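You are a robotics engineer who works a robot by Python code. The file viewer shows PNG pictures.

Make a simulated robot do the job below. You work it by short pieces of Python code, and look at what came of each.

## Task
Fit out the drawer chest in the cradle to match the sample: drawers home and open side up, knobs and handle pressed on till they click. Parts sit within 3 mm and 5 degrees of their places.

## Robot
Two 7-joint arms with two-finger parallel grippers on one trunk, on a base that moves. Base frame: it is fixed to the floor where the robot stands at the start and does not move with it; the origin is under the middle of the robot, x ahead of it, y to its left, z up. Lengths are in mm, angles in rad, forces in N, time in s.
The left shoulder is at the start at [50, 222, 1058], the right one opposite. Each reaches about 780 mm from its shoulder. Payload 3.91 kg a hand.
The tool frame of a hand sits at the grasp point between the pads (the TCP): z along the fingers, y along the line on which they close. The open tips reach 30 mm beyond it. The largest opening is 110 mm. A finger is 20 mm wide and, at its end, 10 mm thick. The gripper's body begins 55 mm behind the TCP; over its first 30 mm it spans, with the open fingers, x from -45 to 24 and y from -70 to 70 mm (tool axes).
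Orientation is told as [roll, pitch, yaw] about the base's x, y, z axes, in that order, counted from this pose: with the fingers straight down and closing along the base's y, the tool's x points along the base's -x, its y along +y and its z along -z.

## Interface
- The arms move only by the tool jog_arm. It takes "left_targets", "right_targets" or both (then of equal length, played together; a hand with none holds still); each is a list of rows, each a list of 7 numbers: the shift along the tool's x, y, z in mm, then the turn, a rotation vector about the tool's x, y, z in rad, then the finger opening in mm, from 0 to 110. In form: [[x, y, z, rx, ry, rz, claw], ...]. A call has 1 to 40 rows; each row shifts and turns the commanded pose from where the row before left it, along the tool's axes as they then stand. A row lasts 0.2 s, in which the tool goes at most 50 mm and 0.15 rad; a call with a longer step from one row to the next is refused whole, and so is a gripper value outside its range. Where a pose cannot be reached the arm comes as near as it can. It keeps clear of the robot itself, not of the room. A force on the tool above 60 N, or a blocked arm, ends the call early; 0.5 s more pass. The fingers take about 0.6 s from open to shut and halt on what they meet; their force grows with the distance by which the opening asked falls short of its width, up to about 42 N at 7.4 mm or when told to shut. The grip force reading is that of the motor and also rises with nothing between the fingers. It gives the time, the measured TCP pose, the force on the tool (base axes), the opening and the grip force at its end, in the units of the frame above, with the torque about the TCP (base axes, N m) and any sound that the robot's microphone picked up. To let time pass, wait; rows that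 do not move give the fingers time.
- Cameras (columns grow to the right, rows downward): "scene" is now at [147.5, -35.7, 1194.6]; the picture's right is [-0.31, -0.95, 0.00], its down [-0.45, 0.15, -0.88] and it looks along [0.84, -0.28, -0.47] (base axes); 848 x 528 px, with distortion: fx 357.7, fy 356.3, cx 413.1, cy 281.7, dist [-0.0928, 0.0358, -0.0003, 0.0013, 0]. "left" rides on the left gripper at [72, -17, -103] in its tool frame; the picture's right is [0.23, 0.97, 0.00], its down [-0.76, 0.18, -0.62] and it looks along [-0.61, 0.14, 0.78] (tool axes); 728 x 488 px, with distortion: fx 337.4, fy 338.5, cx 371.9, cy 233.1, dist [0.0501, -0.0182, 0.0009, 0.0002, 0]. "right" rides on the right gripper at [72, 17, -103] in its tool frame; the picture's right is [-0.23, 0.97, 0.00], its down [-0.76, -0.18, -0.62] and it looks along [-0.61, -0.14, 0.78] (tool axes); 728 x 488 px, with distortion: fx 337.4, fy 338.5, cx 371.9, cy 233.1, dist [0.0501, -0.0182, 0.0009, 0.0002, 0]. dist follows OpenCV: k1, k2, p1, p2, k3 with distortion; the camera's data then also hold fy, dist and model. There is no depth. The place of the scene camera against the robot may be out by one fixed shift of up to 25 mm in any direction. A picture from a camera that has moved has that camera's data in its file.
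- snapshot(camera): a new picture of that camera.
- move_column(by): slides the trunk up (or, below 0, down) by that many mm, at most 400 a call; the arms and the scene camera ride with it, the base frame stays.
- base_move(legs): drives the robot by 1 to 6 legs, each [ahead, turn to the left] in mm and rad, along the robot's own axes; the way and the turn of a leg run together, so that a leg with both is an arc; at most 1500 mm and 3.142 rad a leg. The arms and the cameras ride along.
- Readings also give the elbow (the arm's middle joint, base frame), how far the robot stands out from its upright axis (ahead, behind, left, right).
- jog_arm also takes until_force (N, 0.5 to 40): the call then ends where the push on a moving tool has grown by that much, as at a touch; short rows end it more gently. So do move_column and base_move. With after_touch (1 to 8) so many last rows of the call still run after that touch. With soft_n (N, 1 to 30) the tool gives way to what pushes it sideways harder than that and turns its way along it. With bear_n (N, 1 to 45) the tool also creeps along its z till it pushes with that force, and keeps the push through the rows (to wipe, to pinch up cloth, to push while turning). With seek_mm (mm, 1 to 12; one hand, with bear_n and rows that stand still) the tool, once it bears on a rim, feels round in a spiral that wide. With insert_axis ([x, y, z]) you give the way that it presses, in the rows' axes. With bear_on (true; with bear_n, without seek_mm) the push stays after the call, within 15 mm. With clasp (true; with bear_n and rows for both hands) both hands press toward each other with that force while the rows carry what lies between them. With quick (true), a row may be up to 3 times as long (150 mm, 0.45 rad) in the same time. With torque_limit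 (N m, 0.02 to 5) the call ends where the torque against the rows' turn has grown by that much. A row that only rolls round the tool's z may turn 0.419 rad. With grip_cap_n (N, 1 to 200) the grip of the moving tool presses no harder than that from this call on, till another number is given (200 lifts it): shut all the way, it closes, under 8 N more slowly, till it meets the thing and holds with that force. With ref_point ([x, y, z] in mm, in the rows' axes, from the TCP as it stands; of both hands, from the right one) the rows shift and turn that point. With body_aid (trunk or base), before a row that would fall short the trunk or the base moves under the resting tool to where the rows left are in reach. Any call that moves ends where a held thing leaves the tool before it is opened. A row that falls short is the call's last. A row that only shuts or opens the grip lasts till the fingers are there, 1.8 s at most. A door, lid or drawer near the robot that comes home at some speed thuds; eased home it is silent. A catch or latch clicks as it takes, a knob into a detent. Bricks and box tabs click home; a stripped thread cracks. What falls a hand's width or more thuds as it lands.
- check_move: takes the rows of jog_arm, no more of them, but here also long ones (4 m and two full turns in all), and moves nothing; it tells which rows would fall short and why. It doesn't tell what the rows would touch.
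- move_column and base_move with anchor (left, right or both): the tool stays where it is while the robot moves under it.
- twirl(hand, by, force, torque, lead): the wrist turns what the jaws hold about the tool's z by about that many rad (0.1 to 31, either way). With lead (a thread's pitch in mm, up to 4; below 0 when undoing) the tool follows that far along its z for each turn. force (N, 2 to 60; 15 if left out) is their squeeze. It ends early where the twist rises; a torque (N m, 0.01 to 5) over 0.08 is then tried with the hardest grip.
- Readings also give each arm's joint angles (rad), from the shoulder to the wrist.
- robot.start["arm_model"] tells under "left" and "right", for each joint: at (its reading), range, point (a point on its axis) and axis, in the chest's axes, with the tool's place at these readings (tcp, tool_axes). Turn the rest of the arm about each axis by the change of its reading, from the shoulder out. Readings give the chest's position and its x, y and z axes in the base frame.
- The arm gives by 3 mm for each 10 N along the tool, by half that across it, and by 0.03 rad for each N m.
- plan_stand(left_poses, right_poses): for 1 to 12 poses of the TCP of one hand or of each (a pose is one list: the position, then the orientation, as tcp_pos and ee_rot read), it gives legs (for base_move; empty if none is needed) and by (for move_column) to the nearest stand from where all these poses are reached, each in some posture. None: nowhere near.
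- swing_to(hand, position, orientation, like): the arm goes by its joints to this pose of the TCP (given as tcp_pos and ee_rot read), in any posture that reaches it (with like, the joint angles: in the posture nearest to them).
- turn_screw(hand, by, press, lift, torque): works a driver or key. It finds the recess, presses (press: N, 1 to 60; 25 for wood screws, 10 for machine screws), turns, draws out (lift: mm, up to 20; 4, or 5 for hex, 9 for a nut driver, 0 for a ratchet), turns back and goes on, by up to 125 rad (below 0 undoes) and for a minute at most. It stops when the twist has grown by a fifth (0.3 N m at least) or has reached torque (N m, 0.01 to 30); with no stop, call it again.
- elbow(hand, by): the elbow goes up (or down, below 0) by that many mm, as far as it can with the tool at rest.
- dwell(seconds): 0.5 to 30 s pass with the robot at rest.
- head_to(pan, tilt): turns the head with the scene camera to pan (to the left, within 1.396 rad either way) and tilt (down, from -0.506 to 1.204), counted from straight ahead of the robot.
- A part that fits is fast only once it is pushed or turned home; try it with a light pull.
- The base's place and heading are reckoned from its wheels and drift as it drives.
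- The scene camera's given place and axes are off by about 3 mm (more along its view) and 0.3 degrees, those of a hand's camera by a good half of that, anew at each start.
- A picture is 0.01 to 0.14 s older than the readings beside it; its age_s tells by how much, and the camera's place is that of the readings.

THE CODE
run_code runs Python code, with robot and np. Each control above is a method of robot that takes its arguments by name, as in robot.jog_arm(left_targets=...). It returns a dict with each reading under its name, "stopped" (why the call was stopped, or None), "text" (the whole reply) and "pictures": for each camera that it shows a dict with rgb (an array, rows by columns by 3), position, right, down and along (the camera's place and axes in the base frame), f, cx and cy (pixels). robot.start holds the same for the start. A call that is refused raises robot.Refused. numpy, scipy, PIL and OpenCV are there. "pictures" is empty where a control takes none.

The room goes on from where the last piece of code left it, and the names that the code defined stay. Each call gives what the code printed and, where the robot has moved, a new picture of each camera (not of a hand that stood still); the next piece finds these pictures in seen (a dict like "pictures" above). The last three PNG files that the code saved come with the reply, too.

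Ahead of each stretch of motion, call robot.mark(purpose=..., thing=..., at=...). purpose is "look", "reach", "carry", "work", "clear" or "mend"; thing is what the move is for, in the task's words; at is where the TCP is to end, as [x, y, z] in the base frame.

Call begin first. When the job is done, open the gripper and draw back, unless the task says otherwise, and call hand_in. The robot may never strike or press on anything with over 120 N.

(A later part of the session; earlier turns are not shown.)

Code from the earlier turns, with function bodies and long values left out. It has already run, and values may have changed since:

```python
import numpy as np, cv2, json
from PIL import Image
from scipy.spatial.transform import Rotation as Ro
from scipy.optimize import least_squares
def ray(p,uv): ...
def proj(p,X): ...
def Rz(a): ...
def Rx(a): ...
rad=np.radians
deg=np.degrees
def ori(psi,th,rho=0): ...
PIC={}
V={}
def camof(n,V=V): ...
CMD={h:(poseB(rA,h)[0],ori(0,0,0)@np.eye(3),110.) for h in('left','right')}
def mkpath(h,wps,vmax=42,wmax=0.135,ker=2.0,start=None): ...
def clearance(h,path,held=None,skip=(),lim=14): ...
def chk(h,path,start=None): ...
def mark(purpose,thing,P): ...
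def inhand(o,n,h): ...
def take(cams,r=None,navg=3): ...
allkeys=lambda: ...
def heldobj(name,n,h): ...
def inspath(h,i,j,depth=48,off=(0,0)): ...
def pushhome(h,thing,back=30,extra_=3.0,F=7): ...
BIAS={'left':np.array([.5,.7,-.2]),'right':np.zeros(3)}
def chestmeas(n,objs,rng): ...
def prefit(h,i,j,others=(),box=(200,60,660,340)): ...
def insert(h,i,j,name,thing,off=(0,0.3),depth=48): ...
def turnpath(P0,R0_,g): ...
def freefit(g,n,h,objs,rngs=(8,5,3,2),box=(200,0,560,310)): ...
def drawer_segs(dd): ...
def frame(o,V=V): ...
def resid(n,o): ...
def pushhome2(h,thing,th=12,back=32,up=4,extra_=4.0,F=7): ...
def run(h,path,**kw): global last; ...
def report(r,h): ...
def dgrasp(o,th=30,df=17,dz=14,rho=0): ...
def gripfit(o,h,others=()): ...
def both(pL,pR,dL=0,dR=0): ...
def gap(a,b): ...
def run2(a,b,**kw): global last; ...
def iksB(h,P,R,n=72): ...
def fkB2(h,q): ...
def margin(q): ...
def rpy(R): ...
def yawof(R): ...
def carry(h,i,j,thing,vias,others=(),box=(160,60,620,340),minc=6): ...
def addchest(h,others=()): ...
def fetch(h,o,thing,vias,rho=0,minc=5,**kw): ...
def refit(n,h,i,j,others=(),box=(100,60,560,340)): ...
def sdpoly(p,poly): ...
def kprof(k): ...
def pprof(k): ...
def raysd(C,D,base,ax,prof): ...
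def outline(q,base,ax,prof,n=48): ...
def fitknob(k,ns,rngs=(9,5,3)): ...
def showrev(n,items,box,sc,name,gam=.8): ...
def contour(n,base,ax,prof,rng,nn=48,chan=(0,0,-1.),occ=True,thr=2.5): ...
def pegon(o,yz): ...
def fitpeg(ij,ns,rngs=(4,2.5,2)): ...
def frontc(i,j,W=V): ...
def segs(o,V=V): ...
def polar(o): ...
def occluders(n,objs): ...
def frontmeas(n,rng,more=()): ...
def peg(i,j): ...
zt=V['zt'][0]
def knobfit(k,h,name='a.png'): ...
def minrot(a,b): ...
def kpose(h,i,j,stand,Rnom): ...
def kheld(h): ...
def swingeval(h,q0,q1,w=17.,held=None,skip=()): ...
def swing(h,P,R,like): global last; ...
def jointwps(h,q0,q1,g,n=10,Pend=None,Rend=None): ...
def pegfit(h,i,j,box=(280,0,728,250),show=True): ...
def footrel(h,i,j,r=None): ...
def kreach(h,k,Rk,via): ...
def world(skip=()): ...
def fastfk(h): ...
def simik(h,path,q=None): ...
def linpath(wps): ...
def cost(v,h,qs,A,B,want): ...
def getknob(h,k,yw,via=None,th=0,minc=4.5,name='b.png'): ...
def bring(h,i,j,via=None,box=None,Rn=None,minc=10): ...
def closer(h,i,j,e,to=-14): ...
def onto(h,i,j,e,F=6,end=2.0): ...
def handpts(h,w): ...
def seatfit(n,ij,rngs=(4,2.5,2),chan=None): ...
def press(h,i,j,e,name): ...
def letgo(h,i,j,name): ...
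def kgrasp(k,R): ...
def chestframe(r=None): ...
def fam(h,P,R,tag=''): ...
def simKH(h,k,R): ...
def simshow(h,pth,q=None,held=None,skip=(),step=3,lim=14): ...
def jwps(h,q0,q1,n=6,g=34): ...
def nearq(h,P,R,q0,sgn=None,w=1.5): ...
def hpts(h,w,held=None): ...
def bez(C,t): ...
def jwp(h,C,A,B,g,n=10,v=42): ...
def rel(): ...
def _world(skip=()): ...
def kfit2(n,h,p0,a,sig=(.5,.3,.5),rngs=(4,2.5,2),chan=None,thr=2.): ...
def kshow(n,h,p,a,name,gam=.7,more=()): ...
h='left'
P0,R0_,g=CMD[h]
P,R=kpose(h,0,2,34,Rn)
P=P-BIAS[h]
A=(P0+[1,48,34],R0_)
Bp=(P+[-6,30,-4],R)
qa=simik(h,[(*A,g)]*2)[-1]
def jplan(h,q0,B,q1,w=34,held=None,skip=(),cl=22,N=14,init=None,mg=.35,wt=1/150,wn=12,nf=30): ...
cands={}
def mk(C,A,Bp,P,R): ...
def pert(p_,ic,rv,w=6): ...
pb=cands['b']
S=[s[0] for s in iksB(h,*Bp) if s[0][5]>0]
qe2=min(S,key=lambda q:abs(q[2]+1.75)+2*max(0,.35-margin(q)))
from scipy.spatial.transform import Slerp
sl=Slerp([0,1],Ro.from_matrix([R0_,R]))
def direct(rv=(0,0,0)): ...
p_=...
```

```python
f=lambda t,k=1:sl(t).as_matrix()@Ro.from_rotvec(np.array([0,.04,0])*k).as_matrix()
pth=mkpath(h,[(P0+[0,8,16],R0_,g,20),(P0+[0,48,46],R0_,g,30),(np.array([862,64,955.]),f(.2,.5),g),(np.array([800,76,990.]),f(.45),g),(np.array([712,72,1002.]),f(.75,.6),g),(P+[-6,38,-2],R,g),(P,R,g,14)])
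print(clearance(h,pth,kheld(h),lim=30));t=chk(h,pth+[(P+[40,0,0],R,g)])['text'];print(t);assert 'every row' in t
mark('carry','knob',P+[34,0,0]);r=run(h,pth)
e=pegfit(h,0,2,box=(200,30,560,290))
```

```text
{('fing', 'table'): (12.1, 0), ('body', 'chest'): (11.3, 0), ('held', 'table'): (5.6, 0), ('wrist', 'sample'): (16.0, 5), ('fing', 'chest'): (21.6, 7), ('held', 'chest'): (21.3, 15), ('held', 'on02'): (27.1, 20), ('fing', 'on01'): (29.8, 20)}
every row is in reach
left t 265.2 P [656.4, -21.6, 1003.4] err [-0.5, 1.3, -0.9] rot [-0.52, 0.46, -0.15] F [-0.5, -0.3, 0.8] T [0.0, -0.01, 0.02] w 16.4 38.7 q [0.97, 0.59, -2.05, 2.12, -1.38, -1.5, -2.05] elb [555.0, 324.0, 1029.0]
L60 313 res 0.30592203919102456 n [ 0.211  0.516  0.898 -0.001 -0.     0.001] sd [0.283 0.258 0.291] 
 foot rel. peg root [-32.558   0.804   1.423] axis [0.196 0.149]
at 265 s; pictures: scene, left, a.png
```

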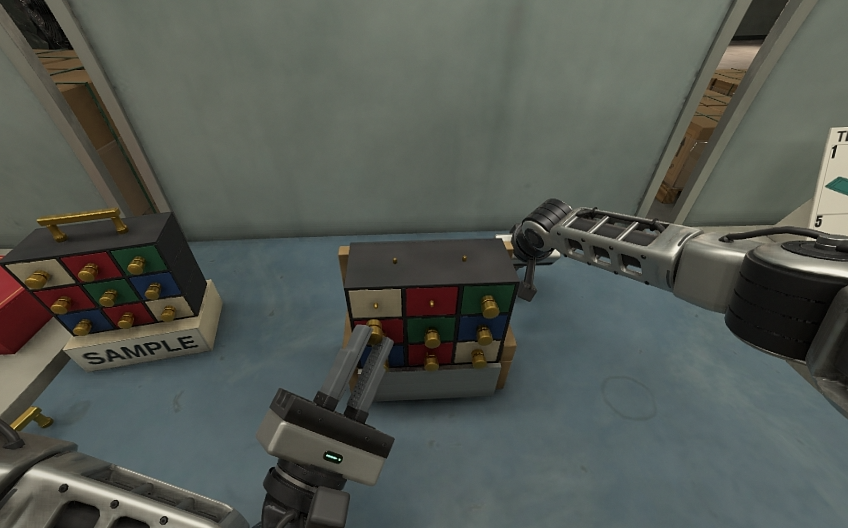

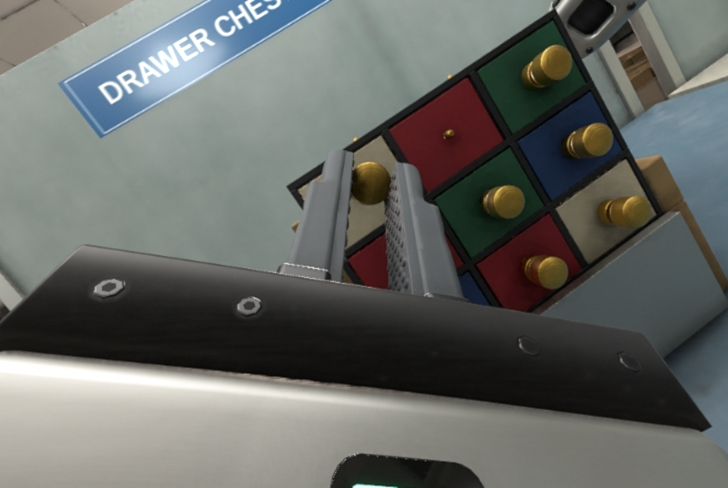

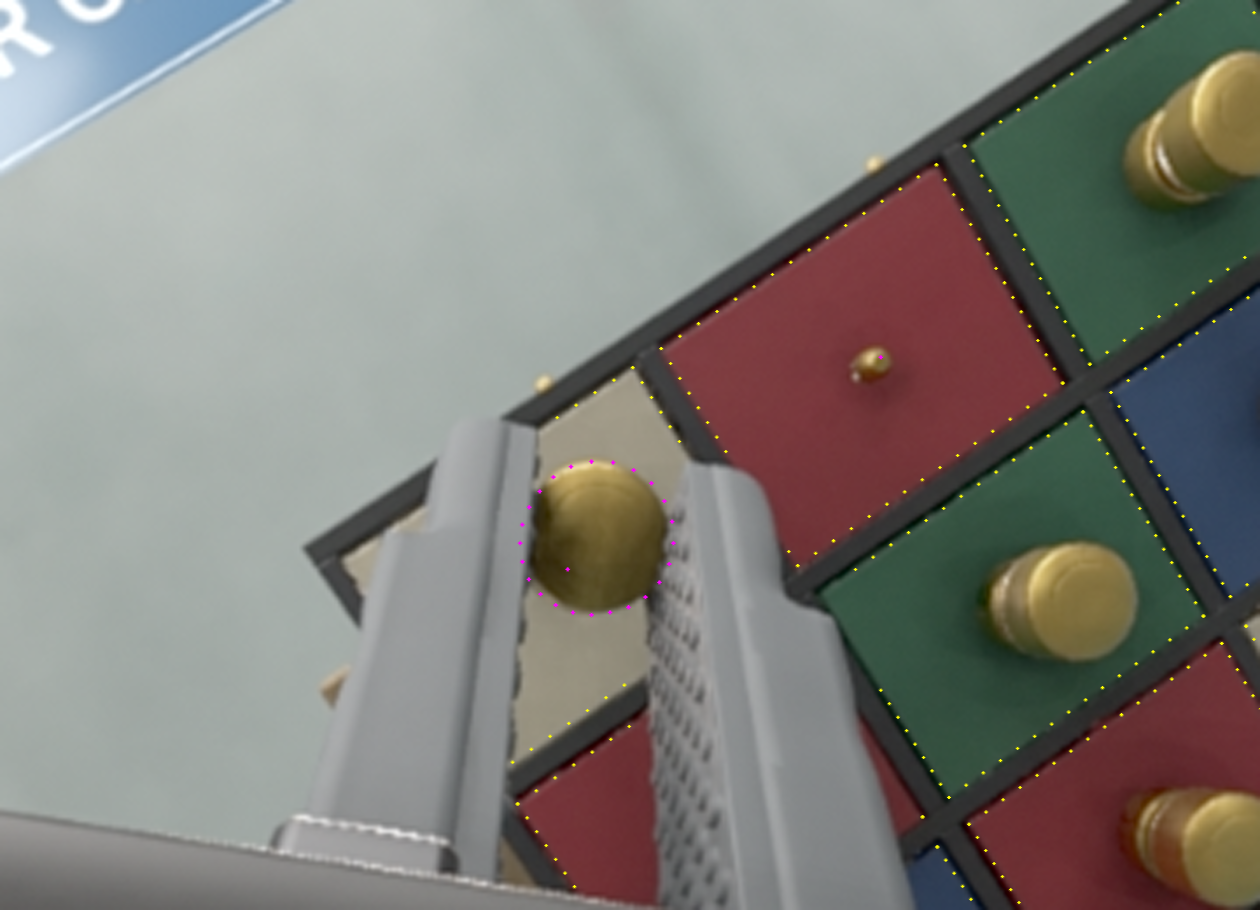

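```python
print(V['fr'].reshape(9,2)[2]);ok=press('left',0,2,np.array([e[0],e[1],e[2]-.1]),'k9');print(ok)
```

```text
[-0.096  0.333]
left t 268.0 P [689.3, -23.8, 1003.1] err [-4.0, 0.1, 0.2] rot [-0.6, 0.47, -0.46] F [-10.9, 1.9, -1.9] T [0.03, -0.09, 0.07] w 16.4 39.6 q [1.0, 0.59, -2.01, 2.04, -1.34, -1.44, -1.97] elb [564.0, 319.0, 1042.0]
    heard: snap
foot [-0.135 -2.422 -0.356]
left t 269.0 P [693.9, -23.3, 1003.3] err [2.1, 0.6, 0.4] rot [-0.59, 0.39, -0.19] F [-0.3, 0.5, -0.1] T [0.01, -0.01, 0.03] w 32.8 0.0 q [1.01, 0.59, -2.0, 2.04, -1.33, -1.43, -1.97] elb [568.0, 324.0, 1042.0]
True
at 269 s; pictures: scene, left
```

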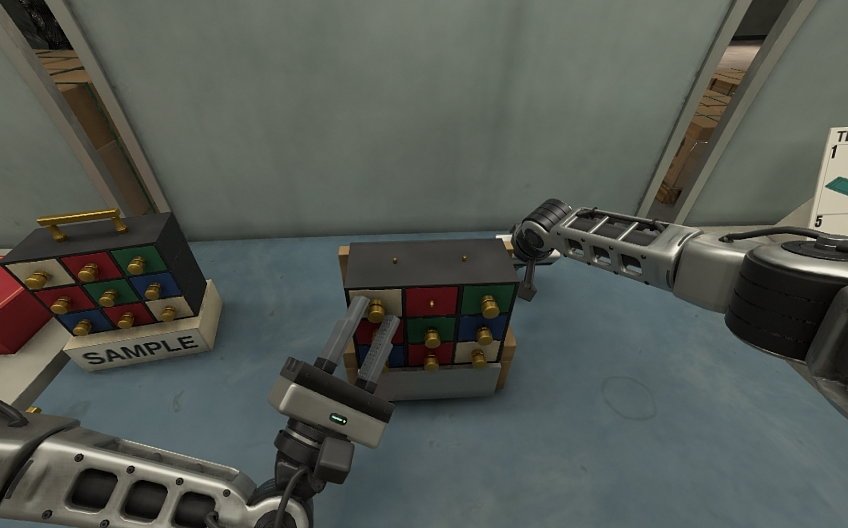

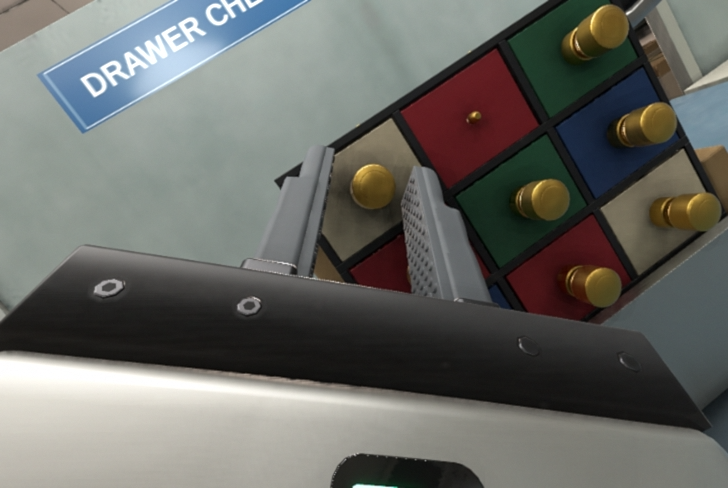

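```python
def views(X,lim=8,m=15):
    out=[]
    for n in PIC:
        q=camof(n);d=X-q['position'];z=d@q['along']
        if z/np.linalg.norm(d)<.55: continue
        u=proj(q,X);Hh,Ww=np.array(q['rgb']).shape[:2]
        if m<u[0]<Ww-m and m<u[1]<Hh-m and (PIC[n]['cam']=='scene' or u[1]<250): out.append((round(np.linalg.norm(d)),n,np.round(u).astype(int).tolist(),np.round(q['position']).astype(int).tolist()))
    return sorted(out)[:lim]
for v in views(np.array([659,459,zt+20]),25):print(v)
print()
for v in views(np.array([766,-95,1042.]),14):print(v)
print()
for v in views(np.array([850,365,1050.]),8):print(v)
```

```text
(746, 'S54', [54, 393], [368, -59, 1292])
(747, 'S13', [53, 394], [368, -60, 1293])
(747, 'S2', [53, 394], [368, -60, 1293])
(748, 'S53', [53, 394], [368, -60, 1294])
(760, 'L2', [616, 153], [494, -22, 1406])
(763, 'S0', [151, 324], [151, 7, 1189])
(764, 'S1', [112, 49], [113, 9, 1130])

(112, 'L14', [406, 44], [759, -81, 1153])
(203, 'L53', [240, 120], [570, -149, 1041])
(239, 'L52', [261, 119], [532, -146, 1041])
(251, 'L60', [404, 111], [533, -6, 1016])
(410, 'S55', [429, 258], [443, -59, 1292])
(410, 'S57', [429, 258], [443, -59, 1291])
(410, 'S59', [429, 259], [443, -59, 1292])
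(460, 'L2', [270, 209], [494, -22, 1406])
(472, 'S13', [423, 225], [368, -60, 1293])
(472, 'S2', [423, 224], [368, -60, 1293])
(472, 'S53', [423, 225], [368, -60, 1294])
(472, 'S54', [424, 224], [368, -59, 1292])
(567, 'R2', [615, 166], [483, -361, 1455])
(640, 'S0', [464, 189], [151, 7, 1189])

(635, 'S55', [79, 229], [443, -59, 1292])
(635, 'S57', [79, 228], [443, -59, 1291])
(636, 'S59', [79, 229], [443, -59, 1292])
(686, 'S54', [113, 202], [368, -59, 1292])
(687, 'S13', [112, 202], [368, -60, 1293])
(687, 'S2', [112, 202], [368, -60, 1293])
(687, 'S53', [112, 202], [368, -60, 1294])
(797, 'S0', [221, 179], [151, 7, 1189])
at 269 s; pictures: none, as the robot has not moved
```

```python
def zoom(n,box,sc,name=None,gam=.7,pts=None,lines=None):
    x0,y0,x1,y1=box;a=np.array(PIC[n]['p']['rgb'],float)[y0:y1,x0:x1];a=cv2.resize((255*(a/255)**gam).astype(np.uint8),None,fx=sc,fy=sc,interpolation=cv2.INTER_CUBIC)
    if pts is not None:
        for u in (proj(camof(n),np.array(pts).reshape(-1,3))-[x0,y0]+.5)*sc-.5: cv2.circle(a,(int(u[0]*16),int(u[1]*16)),22,(255,0,255),-1,cv2.LINE_AA,4)
    if name: Image.fromarray(a).save(name)
    return a
t,Rc_=frame('chest');W_,H_,D_,_=V['cdim'];print(V['cdim'])
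TP=lambda x=41.5,s=40:[t+Rc_@[x,sg*s,H_+z] for sg in(1,-1) for z in(0,6.3)]
zoom('L14',(250,0,560,130),4,'a.png',pts=TP())
zoom('L2',(570,110,670,200),9,'b.png')
zoom('S55',(25,195,135,255),10,'c.png')
```

```text
[189.279 148.363  83.505   3.917]
at 269 s; pictures: a.png, b.png, c.png
```

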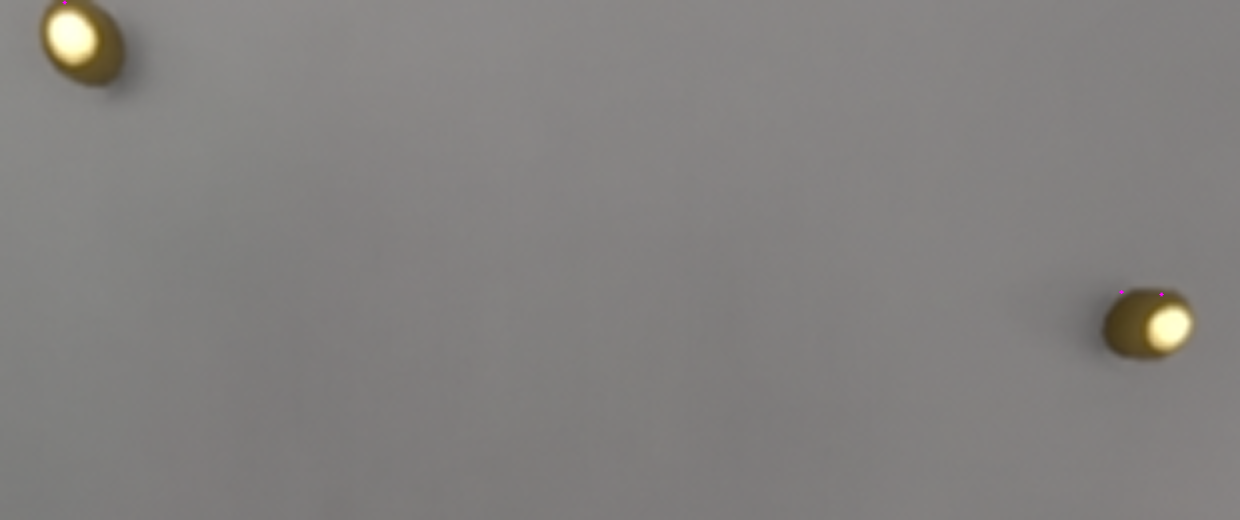

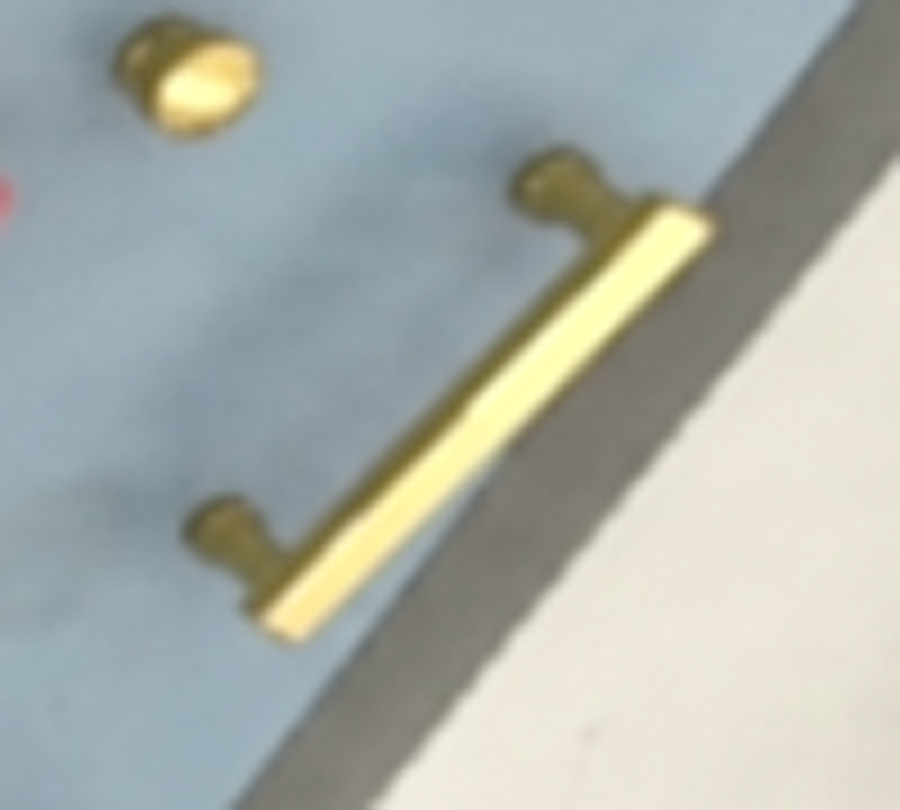

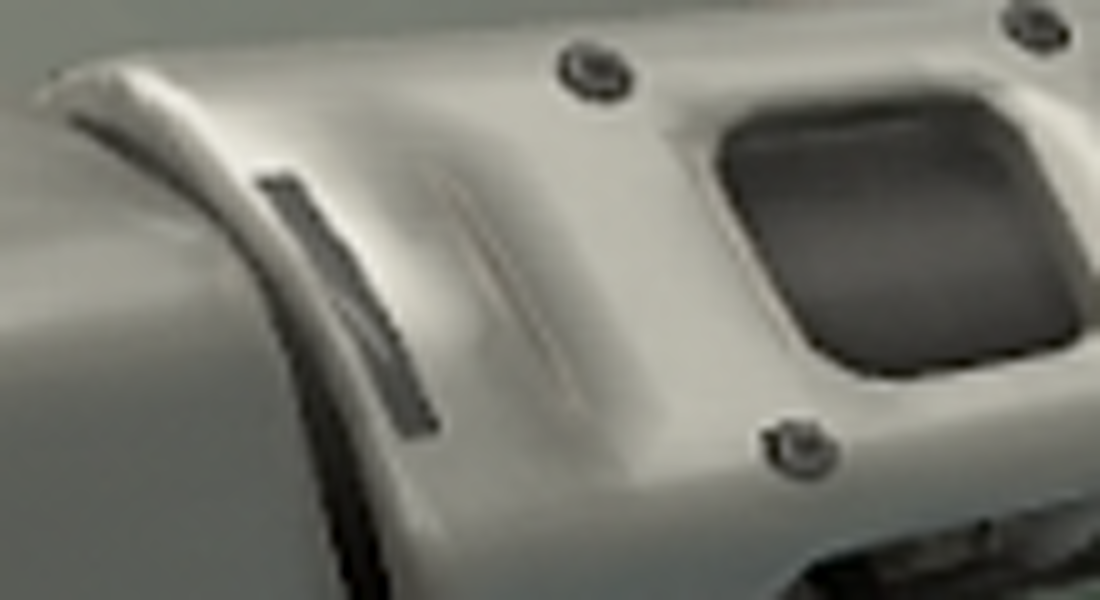

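```python
def px(p,o,s): return (np.array(p,float)+.5)/s-.5+o
oS=np.array([0,345]);oL=np.array([570,110])
# local points: (along bar x, across y, z); x + = far end, y + = left
obs=[('S54',px((47,597),oS,8),(-1,1,1)),('S54',px((103,606),oS,8),(-1,-1,1)),('S54',px((600,137),oS,8),(1,-1,1)),('S54',px((553,129),oS,8),(1,1,1)),('S54',px((265,648),oS,8),(-1,0,0)),('S54',px((650,260),oS,8),(1,0,0)),
('L2',px((667,200),oL,9),(-1,-1,1)),('L2',px((717,228),oL,9),(-1,1,1)),('L2',px((302,645),oL,9),(1,1,1)),('L2',px((258,620),oL,9),(1,-1,1)),('L2',px((550,183),oL,9),(-1,0,0)),('L2',px((222,528),oL,9),(1,0,0))]
def hp(x,k): 
    p=[k[0]*x[3]/2,k[1]*x[4]/2,x[5]] if k[2] else [k[0]*x[6]/2,0,2]
    return np.r_[x[:2],zt]+Rz(x[2])@p
so=least_squares(lambda x:np.concatenate([proj(camof(n),hp(x,k))-u for n,u,k in obs]),[659,459,-.218,108,12,36,80]);print(so.x,np.round(so.fun,1));HX=so.x
for n,o,s,pp in(('S54',oS,8,[(0,755),(110,630),(560,120),(660,0)]),('L2',oL,9,[(230,805),(500,455),(705,200),(858,0)])):
    q=camof(n);D=ray(q,np.array([px(p,o,s) for p in pp]));print(n,np.round(q['position']+D*((zt-q['position'][2])/D[:,2])[:,None]).tolist())
for n,o,s,pp in(('S54',oS,8,[(0,560),(520,0)]),('L2',oL,9,[(370,805),(898,160)])):
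    q=camof(n);D=ray(q,np.array([px(p,o,s) for p in pp]))
    for dz in(20,30,40):print(n,dz,np.round(q['position']+D*((zt+dz-q['position'][2])/D[:,2])[:,None]).tolist())
Image.fromarray(np.array(PIC['S0']['p']['rgb']).astype(np.uint8)).save('a.png')
```

```text
[659.386 463.615  -0.184  94.363  11.127  34.383  80.199] [-0.2  0.2  0.5 -0.1  0.4  0.1  0.1  0.3  0.6 -0.   0.5  0.   0.7  0.4  0.1 -0.2  0.2 -0.2  0.3  0.5  0.7 -0.1  0.5  0.1]
S54 [[605.0, 503.0, 821.0], [626.0, 504.0, 821.0], [736.0, 502.0, 821.0], [768.0, 502.0, 821.0]]
L2 [[760.0, 501.0, 821.0], [673.0, 501.0, 821.0], [617.0, 503.0, 821.0], [578.0, 502.0, 821.0]]
S54 20 [[630.0, 509.0, 841.0], [753.0, 508.0, 841.0]]
S54 30 [[624.0, 496.0, 851.0], [744.0, 496.0, 851.0]]
S54 40 [[618.0, 484.0, 861.0], [736.0, 483.0, 861.0]]
L2 20 [[744.0, 512.0, 841.0], [599.0, 514.0, 841.0]]
L2 30 [[740.0, 502.0, 851.0], [597.0, 504.0, 851.0]]
L2 40 [[735.0, 493.0, 861.0], [595.0, 495.0, 861.0]]
at 269 s; pictures: a.png
```

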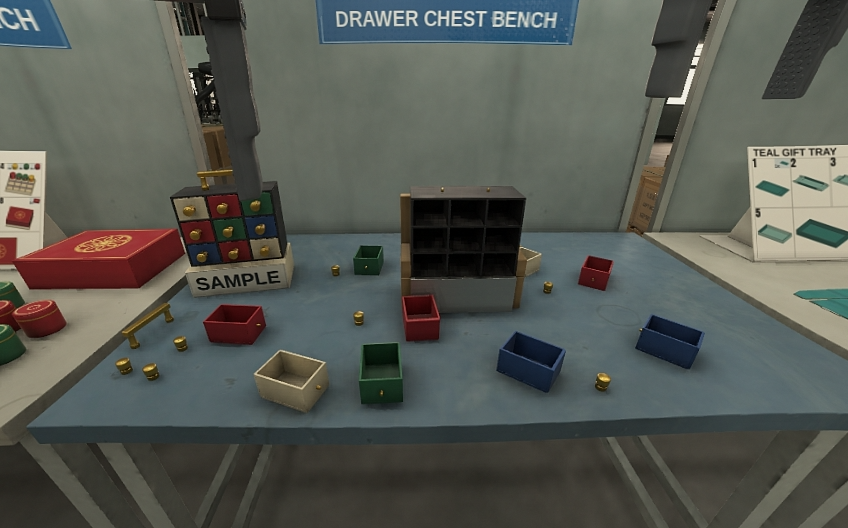

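```python
HANDLE=HX[:3].copy()
_world2=_world
def _world(skip=()):
    O=_world2(skip);O['side']=[(np.zeros(3),np.eye(3),[440,501,zt],[1300,1200,zt+30]),(np.zeros(3),np.eye(3),[780,510,zt],[1100,800,zt+110])]
    if 'handle' in O: O['handle']=[(np.array([*HANDLE[:2],zt]),Rz(HANDLE[2]),[-48,-6,0],[48,6,35])]
    return {k:v for k,v in O.items() if k not in skip}
h='right';P0,R0_,g=CMD[h];BIAS[h]=np.array([.3,2.,-.6])
for ph in(35,50):
    Rn=Rx(rad(ph))@ori(0,125,0)
    if Rn[1,2]<0: Rn=Rx(-rad(ph))@ori(0,125,0)
    P,R=kpose(h,1,2,34,Rn);P=P-BIAS[h];sl=Slerp([0,1],Ro.from_matrix([R0_,R]));f=lambda t:sl(t).as_matrix()
    pth=mkpath(h,[(P0+[-4,0,20],R0_,g,20),(np.array([930,-290,920.]),f(.08),g),(np.array([820,-300,975.]),f(.4),g),(np.array([710,-275,1000.]),f(.75),g),(P+[-14,-95,-2],f(.97),g),(P+[-8,-20,0],R,g),(P,R,g,14)])
    print(ph,np.round(R[:,2],2));simshow(h,pth+[(P+[37,0,0],R,g)],None,kheld(h),step=3,lim=25);print(clearance(h,pth,kheld(h),lim=30),chk(h,pth+[(P+[40,0,0],R,g)])['text'])
def hgrasp(R,c=None,dz=26): return np.r_[HANDLE[:2] if c is None else c,zt+dz]-22*R[:,2]
for th in(0,20,30):
    for rho in(0,180):
        R=ori(deg(HANDLE[2]),th,rho);fam('left',hgrasp(R),R,'pick %d %d'%(th,rho))
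        R=ori(-90,th,rho);fam('left',hgrasp(R,[766,-95])+[0,0,1039-zt+15],R,'   place')
```

```text
35 [0.82 0.32 0.47]
   0 [ 981. -284.  864.] [ 1.28  0.46 -1.62  0.89  1.09 -0.75  0.67] 0.86 elb [ 616. -387. 1106.] wr [ 871. -284. 1019.]
   3 [ 918. -291.  925.] [ 1.36  0.78 -1.68  1.53  0.68 -0.84  1.07] 0.89 elb [ 571. -470. 1136.] wr [ 783. -290. 1059.]
   6 [ 835. -298.  967.] [ 1.23  1.07 -1.67  2.04 -0.02 -0.94  1.39] 0.48 elb [ 501. -526. 1130.] wr [ 662. -302. 1044.]
   9 [ 758. -286.  989.] [ 1.01  1.2  -1.73  2.26 -0.75 -1.1   1.59] 0.26 elb [ 456. -545. 1116.] wr [ 569. -305. 1001.]
   12 [ 682. -244. 1000.] [ 0.82  1.14 -1.85  2.27 -1.38 -1.35  1.57] 0.24 elb [ 452. -536. 1085.] wr [ 504. -287.  948.]
   15 [ 646. -145. 1001.] [ 0.73  0.8  -1.88  2.16 -1.59 -1.46  1.29] 0.36 elb [ 495. -475. 1018.] wr [ 488. -205.  914.]
   18 [ 655. -104. 1002.] [ 0.73  0.66 -1.84  2.09 -1.54 -1.45  1.21] 0.42 elb [ 513. -441.  999.] wr [ 499. -166.  913.]
   19 [ 692. -104. 1002.] [ 0.79  0.65 -1.8   2.01 -1.48 -1.4   1.29] 0.5 elb [ 526. -438. 1007.] wr [ 536. -166.  913.]
  n 20 min margin 0.23 max dq 0.25 {('fing', 'table'): (12.2, 0), ('held', 'table'): (6.4, 0), ('fing', 'other hand'): (0.0, 15), ('held', 'other hand'): (0.0, 15), ('body', 'other hand'): (0.0, 16), ('held', 'on22'): (21.7, 14), ('wrist', 'other hand'): (5.8, 19), ('fing', 'chest'): (3.3, 19), ('fing', 'on12'): (3.6, 19), ('fing', 'on22'): (18.2, 19), ('fing', 'on11'): (9.1, 19), ('held', 'chest'): (0.0, 19), ('held', 'on12'): (2.7, 19)}
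{('fing', 'table'): (12.2, 0), ('held', 'table'): (6.4, 0), ('body', 'chest'): (27.1, 4), ('fing', 'other hand'): (0.0, 15), ('held', 'other hand'): (0.0, 15), ('fing', 'on22'): (28.2, 15), ('body', 'other hand'): (0.0, 16), ('held', 'on22'): (21.7, 14), ('wrist', 'table'): (27.9, 17), ('wrist', 'other hand'): (11.0, 18), ('held', 'on12'): (27.8, 18)} every row is in reach
50 [0.82 0.43 0.37]
   0 [ 981. -284.  864.] [ 1.28  0.46 -1.62  0.89  1.09 -0.75  0.67] 0.86 elb [ 616. -387. 1106.] wr [ 871. -284. 1019.]
   3 [ 921. -291.  923.] [ 1.36  0.77 -1.68  1.51  0.71 -0.84  1.03] 0.88 elb [ 574. -467. 1137.] wr [ 788. -289. 1059.]
   6 [ 843. -298.  963.] [ 1.28  1.05 -1.7   2.    0.09 -0.92  1.27] 0.52 elb [ 509. -522. 1136.] wr [ 674. -302. 1050.]
   9 [ 771. -289.  986.] [ 1.1   1.21 -1.75  2.24 -0.58 -1.01  1.4 ] 0.27 elb [ 459. -546. 1127.] wr [ 585. -311. 1016.]
   12 [ 701. -263. 1000.] [ 0.93  1.26 -1.86  2.31 -1.21 -1.16  1.45] 0.2 elb [ 437. -551. 1115.] wr [ 519. -313.  975.]
   15 [ 645. -182. 1003.] [ 0.81  1.03 -1.93  2.28 -1.56 -1.31  1.19] 0.24 elb [ 470. -520. 1064.] wr [ 484. -261.  938.]
   18 [ 653. -110. 1004.] [ 0.8   0.77 -1.87  2.2  -1.46 -1.31  1.  ] 0.31 elb [ 511. -467. 1023.] wr [ 497. -193.  935.]
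   20 [ 692. -107. 1004.] [ 0.86  0.74 -1.83  2.11 -1.39 -1.26  1.07] 0.4 elb [ 524. -461. 1030.] wr [ 535. -189.  934.]
  n 21 min margin 0.2 max dq 0.24 {('fing', 'table'): (12.1, 0), ('held', 'table'): (6.2, 0), ('fing', 'other hand'): (0.0, 16), ('held', 'other hand'): (0.0, 16), ('body', 'other hand'): (0.0, 18), ('held', 'on22'): (22.2, 16), ('wrist', 'other hand'): (10.6, 20), ('fing', 'chest'): (3.2, 20), ('fing', 'on12'): (4.4, 20), ('fing', 'on22'): (18.1, 20), ('fing', 'on11'): (7.8, 20), ('held', 'chest'): (0.0, 20), ('held', 'on12'): (2.7, 20)}
{('fing', 'table'): (12.1, 0), ('held', 'table'): (6.2, 0), ('body', 'chest'): (25.6, 4), ('fing', 'other hand'): (0.0, 16), ('held', 'other hand'): (0.0, 16), ('fing', 'on22'): (28.1, 16), ('body', 'other hand'): (0.0, 18), ('held', 'on22'): (22.2, 16), ('wrist', 'other hand'): (20.8, 19), ('fing', 'on11'): (29.1, 19), ('held', 'on12'): (27.8, 19)} every row is in reach
pick 0 0 -1 56 best [ 1.12  1.49 -1.5   1.57  1.54 -1.18 -0.1 ] m 0.82 elb [ 392.  466. 1169.] wr [ 659.  464. 1059.]
pick 0 0 1 51 best [1.65 0.08 2.08 1.57 1.48 1.06 1.35] m 0.48 elb [ 648.  211. 1199.] wr [ 659.  464. 1059.]
   place -1 20 best [ 1.94  0.03 -1.75  1.22  1.98 -1.55 -0.42] m 0.44 elb [ 632.  161. 1291.] wr [ 766.  -95. 1292.]
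   place 1 21 best [ 2.13 -0.03 -2.04  1.22 -0.87  1.37  2.62] m 0.37 elb [ 610.  144. 1336.] wr [ 766.  -95. 1292.]
pick 0 180 -1 48 best [ 1.65  0.08  2.08  1.57 -1.66 -1.06  1.35] m 0.48 elb [ 648.  211. 1199.] wr [ 659.  464. 1059.]
pick 0 180 1 59 best [ 1.12  1.49 -1.5   1.57 -1.61  1.18 -0.1 ] m 0.82 elb [ 392.  466. 1169.] wr [ 659.  464. 1059.]
   place -1 20 best [ 2.13 -0.03 -2.04  1.22  2.27 -1.37  2.62] m 0.37 elb [ 610.  144. 1336.] wr [ 766.  -95. 1292.]
   place 1 21 best [ 1.94  0.03 -1.75  1.22 -1.17  1.55 -0.42] m 0.44 elb [ 632.  161. 1291.] wr [ 766.  -95. 1292.]
pick 20 0 -1 76 best [ 0.92  1.69 -1.47  1.73  1.63 -0.68 -0.19] m 0.78 elb [ 342.  468. 1197.] wr [ 588.  477. 1046.]
pick 20 0 1 70 best [-0.51  2.03 -0.48  1.73 -0.66  0.25  2.46] m 0.54 elb [ 429.  442. 1285.] wr [ 588.  477. 1046.]
   place -1 22 best [ 1.85  0.28 -1.65  1.45  1.98 -1.29 -0.43] m 0.68 elb [ 634.  234. 1264.] wr [ 766.  -22. 1279.]
   place 1 25 best [ 2.13  0.2  -2.05  1.45 -0.77  1.04  2.53] m 0.47 elb [ 608.  213. 1334.] wr [ 766.  -22. 1279.]
pick 20 180 -1 76 best [ 1.59  0.14  2.06  1.73 -1.18 -1.27  0.96] m 0.51 elb [ 646.  228. 1181.] wr [ 588.  477. 1046.]
pick 20 180 1 70 best [ 0.92  1.69 -1.47  1.73 -1.51  0.68 -0.19] m 0.78 elb [ 342.  468. 1197.] wr [ 588.  477. 1046.]
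   place -1 22 best [ 2.13  0.2  -2.05  1.45  2.37 -1.04  2.53] m 0.47 elb [ 608.  213. 1334.] wr [ 766.  -22. 1279.]
   place 1 25 best [ 1.85  0.28 -1.65  1.45 -1.16  1.29 -0.43] m 0.68 elb [ 634.  234. 1264.] wr [ 766.  -22. 1279.]
pick 30 0 -1 94 best [ 0.98  1.75 -1.62  1.76  1.76 -0.42 -0.33] m 0.75 elb [ 325.  467. 1204.] wr [ 555.  483. 1031.]
pick 30 0 1 90 best [-0.12  1.86 -0.77  1.76 -0.71  0.17  2.33] m 0.67 elb [ 377.  459. 1256.] wr [ 555.  483. 1031.]
   place -1 24 best [ 1.77  0.39 -1.59  1.53  1.98 -1.16 -0.46] m 0.79 elb [ 630.  265. 1242.] wr [ 766.   11. 1264.]
   place 1 27 best [ 2.08  0.32 -2.02  1.53 -0.74  0.91  2.47] m 0.53 elb [ 609.  247. 1319.] wr [ 766.   11. 1264.]
pick 30 180 -1 94 best [ 1.5   0.17  2.05  1.76 -0.97 -1.46  0.85] m 0.52 elb [ 642.  238. 1157.] wr [ 555.  483. 1031.]
pick 30 180 1 90 best [ 0.98  1.75 -1.62  1.76 -1.38  0.42 -0.33] m 0.75 elb [ 325.  467. 1204.] wr [ 555.  483. 1031.]
   place -1 24 best [ 2.02  0.34 -1.94  1.53  2.31 -0.95  2.53] m 0.48 elb [ 614.  253. 1304.] wr [ 766.   11. 1264.]
   place 1 27 best [ 1.77  0.39 -1.59  1.53 -1.16  1.16 -0.46] m 0.79 elb [ 630.  265. 1242.] wr [ 766.   11. 1264.]
at 269 s; pictures: scene
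```

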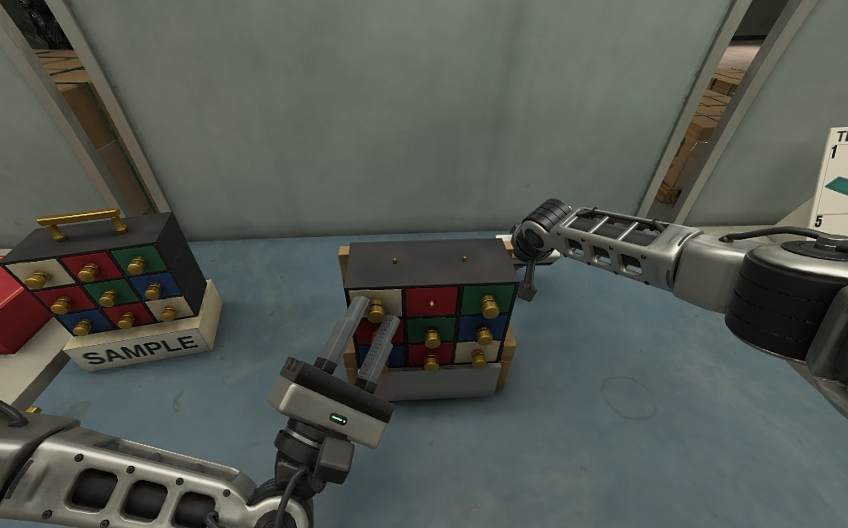

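```python
h='left';P0,R0_,g=CMD[h];TH=20
Rh=ori(deg(HANDLE[2]),TH,180);Ph=hgrasp(Rh,dz=29)-np.array([0,.5,-1.2]);sl=Slerp([0,1],Ro.from_matrix([R0_,Rh]));print(deg((Ro.from_matrix(R0_).inv()*Ro.from_matrix(Rh)).magnitude()),Ph)
def direct(rv=(0,0,0)):
    f=lambda t,k=1:sl(t).as_matrix()@Ro.from_rotvec(np.array(rv)*k).as_matrix()
    return mkpath(h,[(P0+[-36,10,-4],R0_,32,22),(np.array([660,90,995.]),f(.15,.4),32),(np.array([670,250,975.]),f(.55),32),(Ph+[0,-50,68],f(.93,.3),32),(Ph+[0,0,34],Rh,31,28),(Ph,Rh,30,16)])
p_=direct();simshow(h,p_,None,step=2,lim=25)
for rv in((0,0,0),(-.15,0,0),(0,-.15,0),(.15,0,0),(0,.15,0),(.3,0,0),(-.3,0,0)):
    p_=direct(rv);Q=simik(h,p_);print(rv,len(p_),np.round(Q[-1],2),round(np.abs(np.diff(Q,axis=0)).max(),2),chk(h,p_)['text'][:130])
```

```text
108.88066540616484 [651.988 464.488 872.085]
   0 [ 686.  -22. 1002.] [ 1.    0.59 -2.01  2.05 -1.35 -1.44 -1.99] 0.46 elb [ 564.  322. 1040.] wr [534.  59. 924.]
   2 [660.   1. 999.] [ 0.96  0.67 -2.06  2.15 -1.39 -1.49 -2.01] 0.36 elb [ 548.  342. 1039.] wr [503.  80. 926.]
   4 [660.  76. 995.] [ 1.    0.94 -2.11  2.32 -1.31 -1.44 -1.88] 0.19 elb [ 506.  401. 1076.] wr [486. 141. 952.]
   6 [663. 137. 989.] [ 1.08  1.2  -2.13  2.44 -1.12 -1.3  -1.74] 0.07 elb [ 457.  442. 1118.] wr [480. 187. 985.]
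   8 [666. 192. 982.] [ 1.2   1.47 -2.11  2.52 -0.85 -1.03 -1.69] -0.0 elb [ 394.  465. 1159.] wr [ 484.  227. 1021.]
   10 [669. 248. 975.] [ 1.3   1.7  -2.01  2.51 -0.39 -0.71 -1.84] 0.0 elb [ 330.  468. 1184.] wr [ 498.  271. 1056.]
   12 [664. 307. 963.] [ 1.21  1.84 -1.75  2.41  0.3  -0.52 -2.26] 0.1 elb [ 296.  463. 1204.] wr [ 516.  322. 1082.]
   14 [657. 367. 950.] [ 0.96  1.88 -1.42  2.23  1.05 -0.51 -2.78] 0.22 elb [ 297.  460. 1230.] wr [ 542.  378. 1101.]
   16 [652. 423. 933.] [ 0.86  1.84 -1.3   2.    1.52 -0.67 -3.15] -0.15 elb [ 311.  463. 1229.] wr [ 570.  434. 1104.]
   18 [652. 460. 903.] [ 0.84  1.76 -1.32  1.8   1.65 -0.74 -3.31] -0.31 elb [ 330.  467. 1214.] wr [ 586.  472. 1081.]
   20 [652. 464. 876.] [ 0.82  1.71 -1.36  1.74  1.65 -0.68 -3.33] -0.32 elb [ 341.  468. 1204.] wr [ 588.  476. 1055.]
   21 [652. 464. 872.] [ 0.81  1.7  -1.37  1.74  1.65 -0.67 -3.33] -0.32 elb [ 342.  468. 1202.] wr [ 588.  476. 1051.]
  n 22 min margin -0.32 max dq 0.38 {('fing', 'chest'): (9.2, 0), ('fing', 'on01'): (8.9, 0), ('fing', 'on02'): (2.6, 0), ('fing', 'handle'): (8.5, 21), ('fing', 'side'): (11.5, 21), ('fing', 'table'): (19.3, 21)}
(0, 0, 0) 22 [ 0.81  1.7  -1.37  1.74  1.65 -0.67 -3.33] 0.38 every row is in reach
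(-0.15, 0, 0) 22 [ 0.49  1.72 -1.09  1.74  1.69 -0.62 -3.33] 0.4 every row is in reach
(0, -0.15, 0) 22 [ 1.16  1.7  -1.67  1.74  1.61 -0.72 -3.32] 0.34 left hand would fall short: row 9, 10, 11, 12 (row 9: joint 4 at its end (1 is at the shoulder); short by 25.0 mm and 0.14 rad; an
(0.15, 0, 0) 22 [ 0.94  1.7  -1.48  1.74  1.63 -0.69 -3.33] 0.37 left hand would fall short: row 10 (row 10: joint 4 at its end (1 is at the shoulder); short by 18.0 mm and 0.087 rad; another pos
(0, 0.15, 0) 22 [-0.07  1.81 -0.66  1.74  1.85 -0.49 -3.39] 0.55 every row is in reach
(0.3, 0, 0) 22 [ 0.99  1.7  -1.52  1.74  1.63 -0.7  -3.32] 0.37 left hand would fall short: row 11, 12 (row 11: joint 4 at its end (1 is at the shoulder); short by 28.0 mm and 0.14 rad; another 
(-0.3, 0, 0) 22 [-0.86  2.42 -0.59  1.74  1.15  0.4  -2.16] 0.46 every row is in reach
at 269 s; pictures: scene
```

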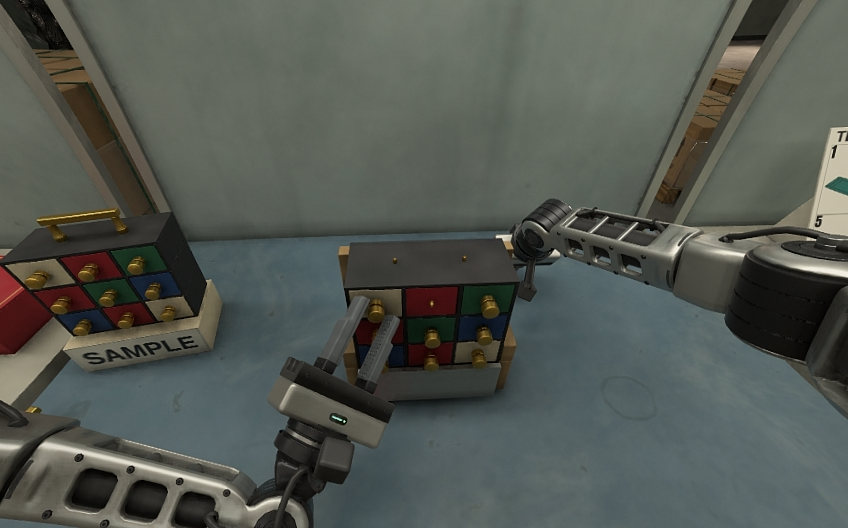

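```python
A=(P0+[-36,10,-4],R0_);qa=simik(h,[(*A,32)]*2)[-1]
for rho,sg in((180,1),(0,-1)):
    Rh=ori(deg(HANDLE[2]),TH,rho);Ph=hgrasp(Rh,dz=29)-np.array([0,.5,-1.2]);Bp=(Ph+[0,-8,42],Rh)
    S=[s[0] for s in iksB(h,*Bp) if s[0][5]*sg>0];qe=min(S,key=lambda q:abs(q[2]+1.6)+abs(q[0]-1))
    C,c=jplan(h,qa,Bp,qe,32,None,mg=.3,cl=30,wt=1/130,wn=10,nf=40)
    p_=mkpath(h,[(*A,32,22)]+jwp(h,C,A,Bp,31,n=14)+[(Ph,Rh,30,18)]);cands[rho]=p_;print(rho,c);simshow(h,p_,None,step=3,lim=25);print([np.round(p[1][:,2],2) for p in p_[::3]],chk(h,p_)['text'])
```

```text
180 13.69136309993067
   0 [ 686.  -22. 1002.] [ 1.    0.59 -2.01  2.05 -1.35 -1.44 -1.99] 0.46 elb [ 564.  322. 1040.] wr [534.  59. 924.]
   3 [659.  33. 983.] [ 1.02  0.82 -2.15  2.17 -1.45 -1.39 -1.88] 0.34 elb [ 532.  376. 1065.] wr [505. 127. 922.]
   6 [671. 148. 959.] [ 1.28  1.3  -2.32  2.23 -1.51 -0.96 -1.42] 0.24 elb [ 439.  453. 1146.] wr [512. 251. 954.]
   9 [684. 241. 942.] [ 1.47  1.65 -2.28  2.2  -1.54 -0.39 -1.02] 0.29 elb [ 345.  468. 1174.] wr [526. 330. 996.]
   12 [685. 322. 927.] [ 1.2   1.76 -1.84  2.1  -1.48  0.02 -0.74] 0.41 elb [ 316.  466. 1195.] wr [ 542.  386. 1033.]
   15 [674. 392. 919.] [ 0.97  1.8  -1.51  1.99 -1.48  0.36 -0.43] 0.53 elb [ 314.  465. 1214.] wr [ 559.  430. 1066.]
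   18 [656. 447. 914.] [ 0.96  1.77 -1.4   1.85 -1.5   0.72 -0.19] 0.66 elb [ 322.  466. 1212.] wr [ 582.  463. 1088.]
   21 [652. 464. 877.] [ 0.92  1.71 -1.45  1.75 -1.51  0.7  -0.18] 0.77 elb [ 339.  468. 1200.] wr [ 588.  475. 1055.]
   22 [652. 464. 872.] [ 0.92  1.7  -1.46  1.74 -1.51  0.69 -0.18] 0.78 elb [ 340.  468. 1199.] wr [ 588.  476. 1051.]
  n 23 min margin 0.23 max dq 0.33 {('fing', 'chest'): (9.1, 0), ('fing', 'on01'): (8.8, 0), ('fing', 'on02'): (2.6, 0), ('fing', 'handle'): (5.7, 20), ('fing', 'side'): (11.5, 22), ('fing', 'table'): (19.3, 22)}
[array([ 0.8 , -0.43,  0.41]), array([ 0.81, -0.49,  0.32]), array([ 0.84, -0.55,  0.03]), array([ 0.83, -0.47, -0.29]), array([ 0.76, -0.34, -0.56]), array([ 0.6 , -0.2 , -0.77]), array([ 0.39, -0.08, -0.92]), array([ 0.34, -0.06, -0.94])] every row is in reach
0 16.706907925833892
   0 [ 686.  -22. 1002.] [ 1.    0.6  -2.01  2.05 -1.35 -1.44 -1.99] 0.46 elb [ 564.  322. 1040.] wr [534.  59. 924.]
   3 [666.  30. 980.] [ 0.93  0.74 -2.05  2.16 -1.34 -1.51 -1.93] 0.35 elb [ 534.  357. 1040.] wr [498.  96. 922.]
   6 [689. 124. 946.] [ 0.92  0.97 -2.01  2.24 -1.07 -1.48 -1.67] 0.27 elb [ 494.  406. 1069.] wr [501. 149. 937.]
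   9 [706. 200. 924.] [ 0.95  1.15 -1.93  2.28 -0.74 -1.39 -1.43] 0.23 elb [ 463.  434. 1100.] wr [520. 188. 961.]
   12 [714. 258. 910.] [ 1.    1.28 -1.83  2.28 -0.4  -1.27 -1.22] 0.23 elb [ 439.  450. 1125.] wr [544. 219. 986.]
   15 [714. 301. 903.] [ 1.05  1.37 -1.75  2.25 -0.07 -1.16 -1.04] 0.26 elb [ 419.  458. 1144.] wr [ 566.  249. 1010.]
   18 [711. 334. 900.] [ 1.09  1.45 -1.68  2.21  0.24 -1.07 -0.87] 0.3 elb [ 402.  463. 1158.] wr [ 585.  279. 1032.]
   21 [704. 359. 901.] [ 1.13  1.52 -1.63  2.15  0.53 -0.99 -0.71] 0.36 elb [ 386.  467. 1169.] wr [ 598.  311. 1051.]
   24 [696. 382. 904.] [ 1.16  1.58 -1.59  2.09  0.8  -0.93 -0.57] 0.43 elb [ 370.  468. 1178.] wr [ 606.  345. 1067.]
   27 [686. 404. 908.] [ 1.18  1.63 -1.57  2.01  1.06 -0.89 -0.43] 0.5 elb [ 354.  469. 1186.] wr [ 608.  381. 1080.]
   30 [673. 427. 912.] [ 1.2   1.69 -1.57  1.93  1.31 -0.86 -0.29] 0.58 elb [ 338.  468. 1192.] wr [ 603.  419. 1088.]
   33 [656. 451. 913.] [ 1.21  1.75 -1.58  1.84  1.54 -0.85 -0.17] 0.67 elb [ 323.  467. 1197.] wr [ 592.  459. 1092.]
   36 [652. 464. 877.] [ 1.17  1.71 -1.66  1.75  1.6  -0.73 -0.18] 0.77 elb [ 334.  468. 1192.] wr [ 588.  476. 1055.]
   37 [652. 464. 872.] [ 1.16  1.7  -1.67  1.74  1.61 -0.72 -0.18] 0.78 elb [ 336.  468. 1191.] wr [ 588.  477. 1051.]
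  n 38 min margin 0.23 max dq 0.12 {('fing', 'chest'): (9.3, 0), ('fing', 'on01'): (9.0, 0), ('fing', 'on02'): (2.6, 0), ('fing', 'handle'): (5.7, 35), ('fing', 'side'): (11.5, 37), ('fing', 'table'): (19.3, 37)}
[array([ 0.8 , -0.43,  0.41]), array([ 0.89, -0.35,  0.31]), array([ 0.99, -0.13,  0.05]), array([ 0.98,  0.06, -0.19]), array([ 0.89,  0.2 , -0.4 ]), array([ 0.78,  0.28, -0.56]), array([ 0.66,  0.29, -0.69]), array([ 0.56,  0.25, -0.79]), array([ 0.48,  0.19, -0.86]), array([ 0.41,  0.12, -0.9 ]), array([ 0.37,  0.04, -0.93]), array([ 0.34, -0.04, -0.94]), array([ 0.34, -0.06, -0.94])] every row is in reach
at 269 s; pictures: scene
```

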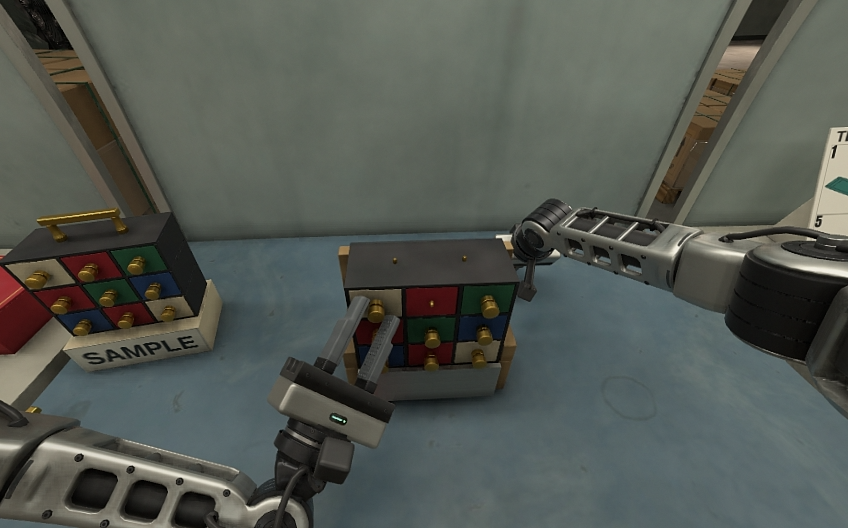

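```python
Rh=ori(deg(HANDLE[2]),TH,180);Ph=hgrasp(Rh,dz=29)-np.array([0,.5,-1.2]);Bp=(Ph+[0,0,52],Rh)
S=[s[0] for s in iksB(h,*Bp) if s[0][5]>0];qe=min(S,key=lambda q:abs(q[2]+1.6)+abs(q[0]-1))
C,c=jplan(h,qa,Bp,qe,32,None,mg=.3,cl=30,wt=1/130,wn=10,nf=40)
pth=mkpath(h,[(*A,32,22)]+jwp(h,C,A,Bp,31,n=14));Q=simshow(h,pth,None,step=3,lim=30);ic=int(np.argmin(np.abs(Q[:,5])))
res=[chk(h,pert(pth,ic,rv,5)+[(Ph,Rh,30)])['text'][:100] for rv in((0,0,0),(.05,0,0),(-.05,0,0),(0,.05,0),(0,-.05,0))];print(res)
assert all('every row' in t for t in res)
mark('reach','handle',Ph);r=run(h,pth)
```

```text
0 [ 686.  -22. 1002.] [ 1.    0.59 -2.01  2.05 -1.35 -1.44 -1.99] 0.46 elb [ 564.  322. 1040.] wr [534.  59. 924.]
   3 [661.  36. 984.] [ 1.02  0.83 -2.14  2.17 -1.44 -1.39 -1.88] 0.34 elb [ 531.  378. 1065.] wr [506. 128. 923.]
   6 [675. 154. 959.] [ 1.26  1.31 -2.3   2.23 -1.48 -0.97 -1.42] 0.26 elb [ 437.  454. 1146.] wr [513. 253. 954.]
   9 [686. 249. 937.] [ 1.45  1.64 -2.26  2.18 -1.51 -0.4  -1.02] 0.3 elb [ 345.  469. 1174.] wr [525. 333. 993.]
   12 [684. 331. 921.] [ 1.1   1.76 -1.76  2.08 -1.35  0.01 -0.83] 0.43 elb [ 319.  467. 1199.] wr [ 542.  392. 1031.]
   15 [672. 405. 917.] [ 0.58  1.82 -1.18  1.96 -1.34  0.31 -0.48] 0.56 elb [ 329.  463. 1237.] wr [ 562.  440. 1069.]
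   18 [654. 460. 923.] [ 0.53  1.82 -1.03  1.82 -1.37  0.68 -0.23] 0.69 elb [ 333.  463. 1240.] wr [ 585.  473. 1100.]
   19 [652. 464. 924.] [ 0.53  1.82 -1.02  1.8  -1.37  0.72 -0.21] 0.71 elb [ 334.  463. 1240.] wr [ 588.  476. 1103.]
  n 20 min margin 0.25 max dq 0.39 {('fing', 'chest'): (9.3, 0), ('fing', 'on01'): (8.9, 0), ('fing', 'on02'): (2.6, 0)}
['every row is in reach', 'every row is in reach', 'every row is in reach', 'every row is in reach', 'every row is in reach']
left t 273.4 P [652.7, 464.7, 921.0] err [0.7, 0.2, -3.1] rot [-0.52, 0.45, -0.21] F [-0.2, 0.4, -0.6] T [0.02, 0.05, 0.01] w 31.3 0.1 q [1.24, 1.75, -1.59, 1.78, -1.51, 0.88, -0.19] elb [321.0, 469.0, 1201.0]
at 273 s; pictures: scene, left
```

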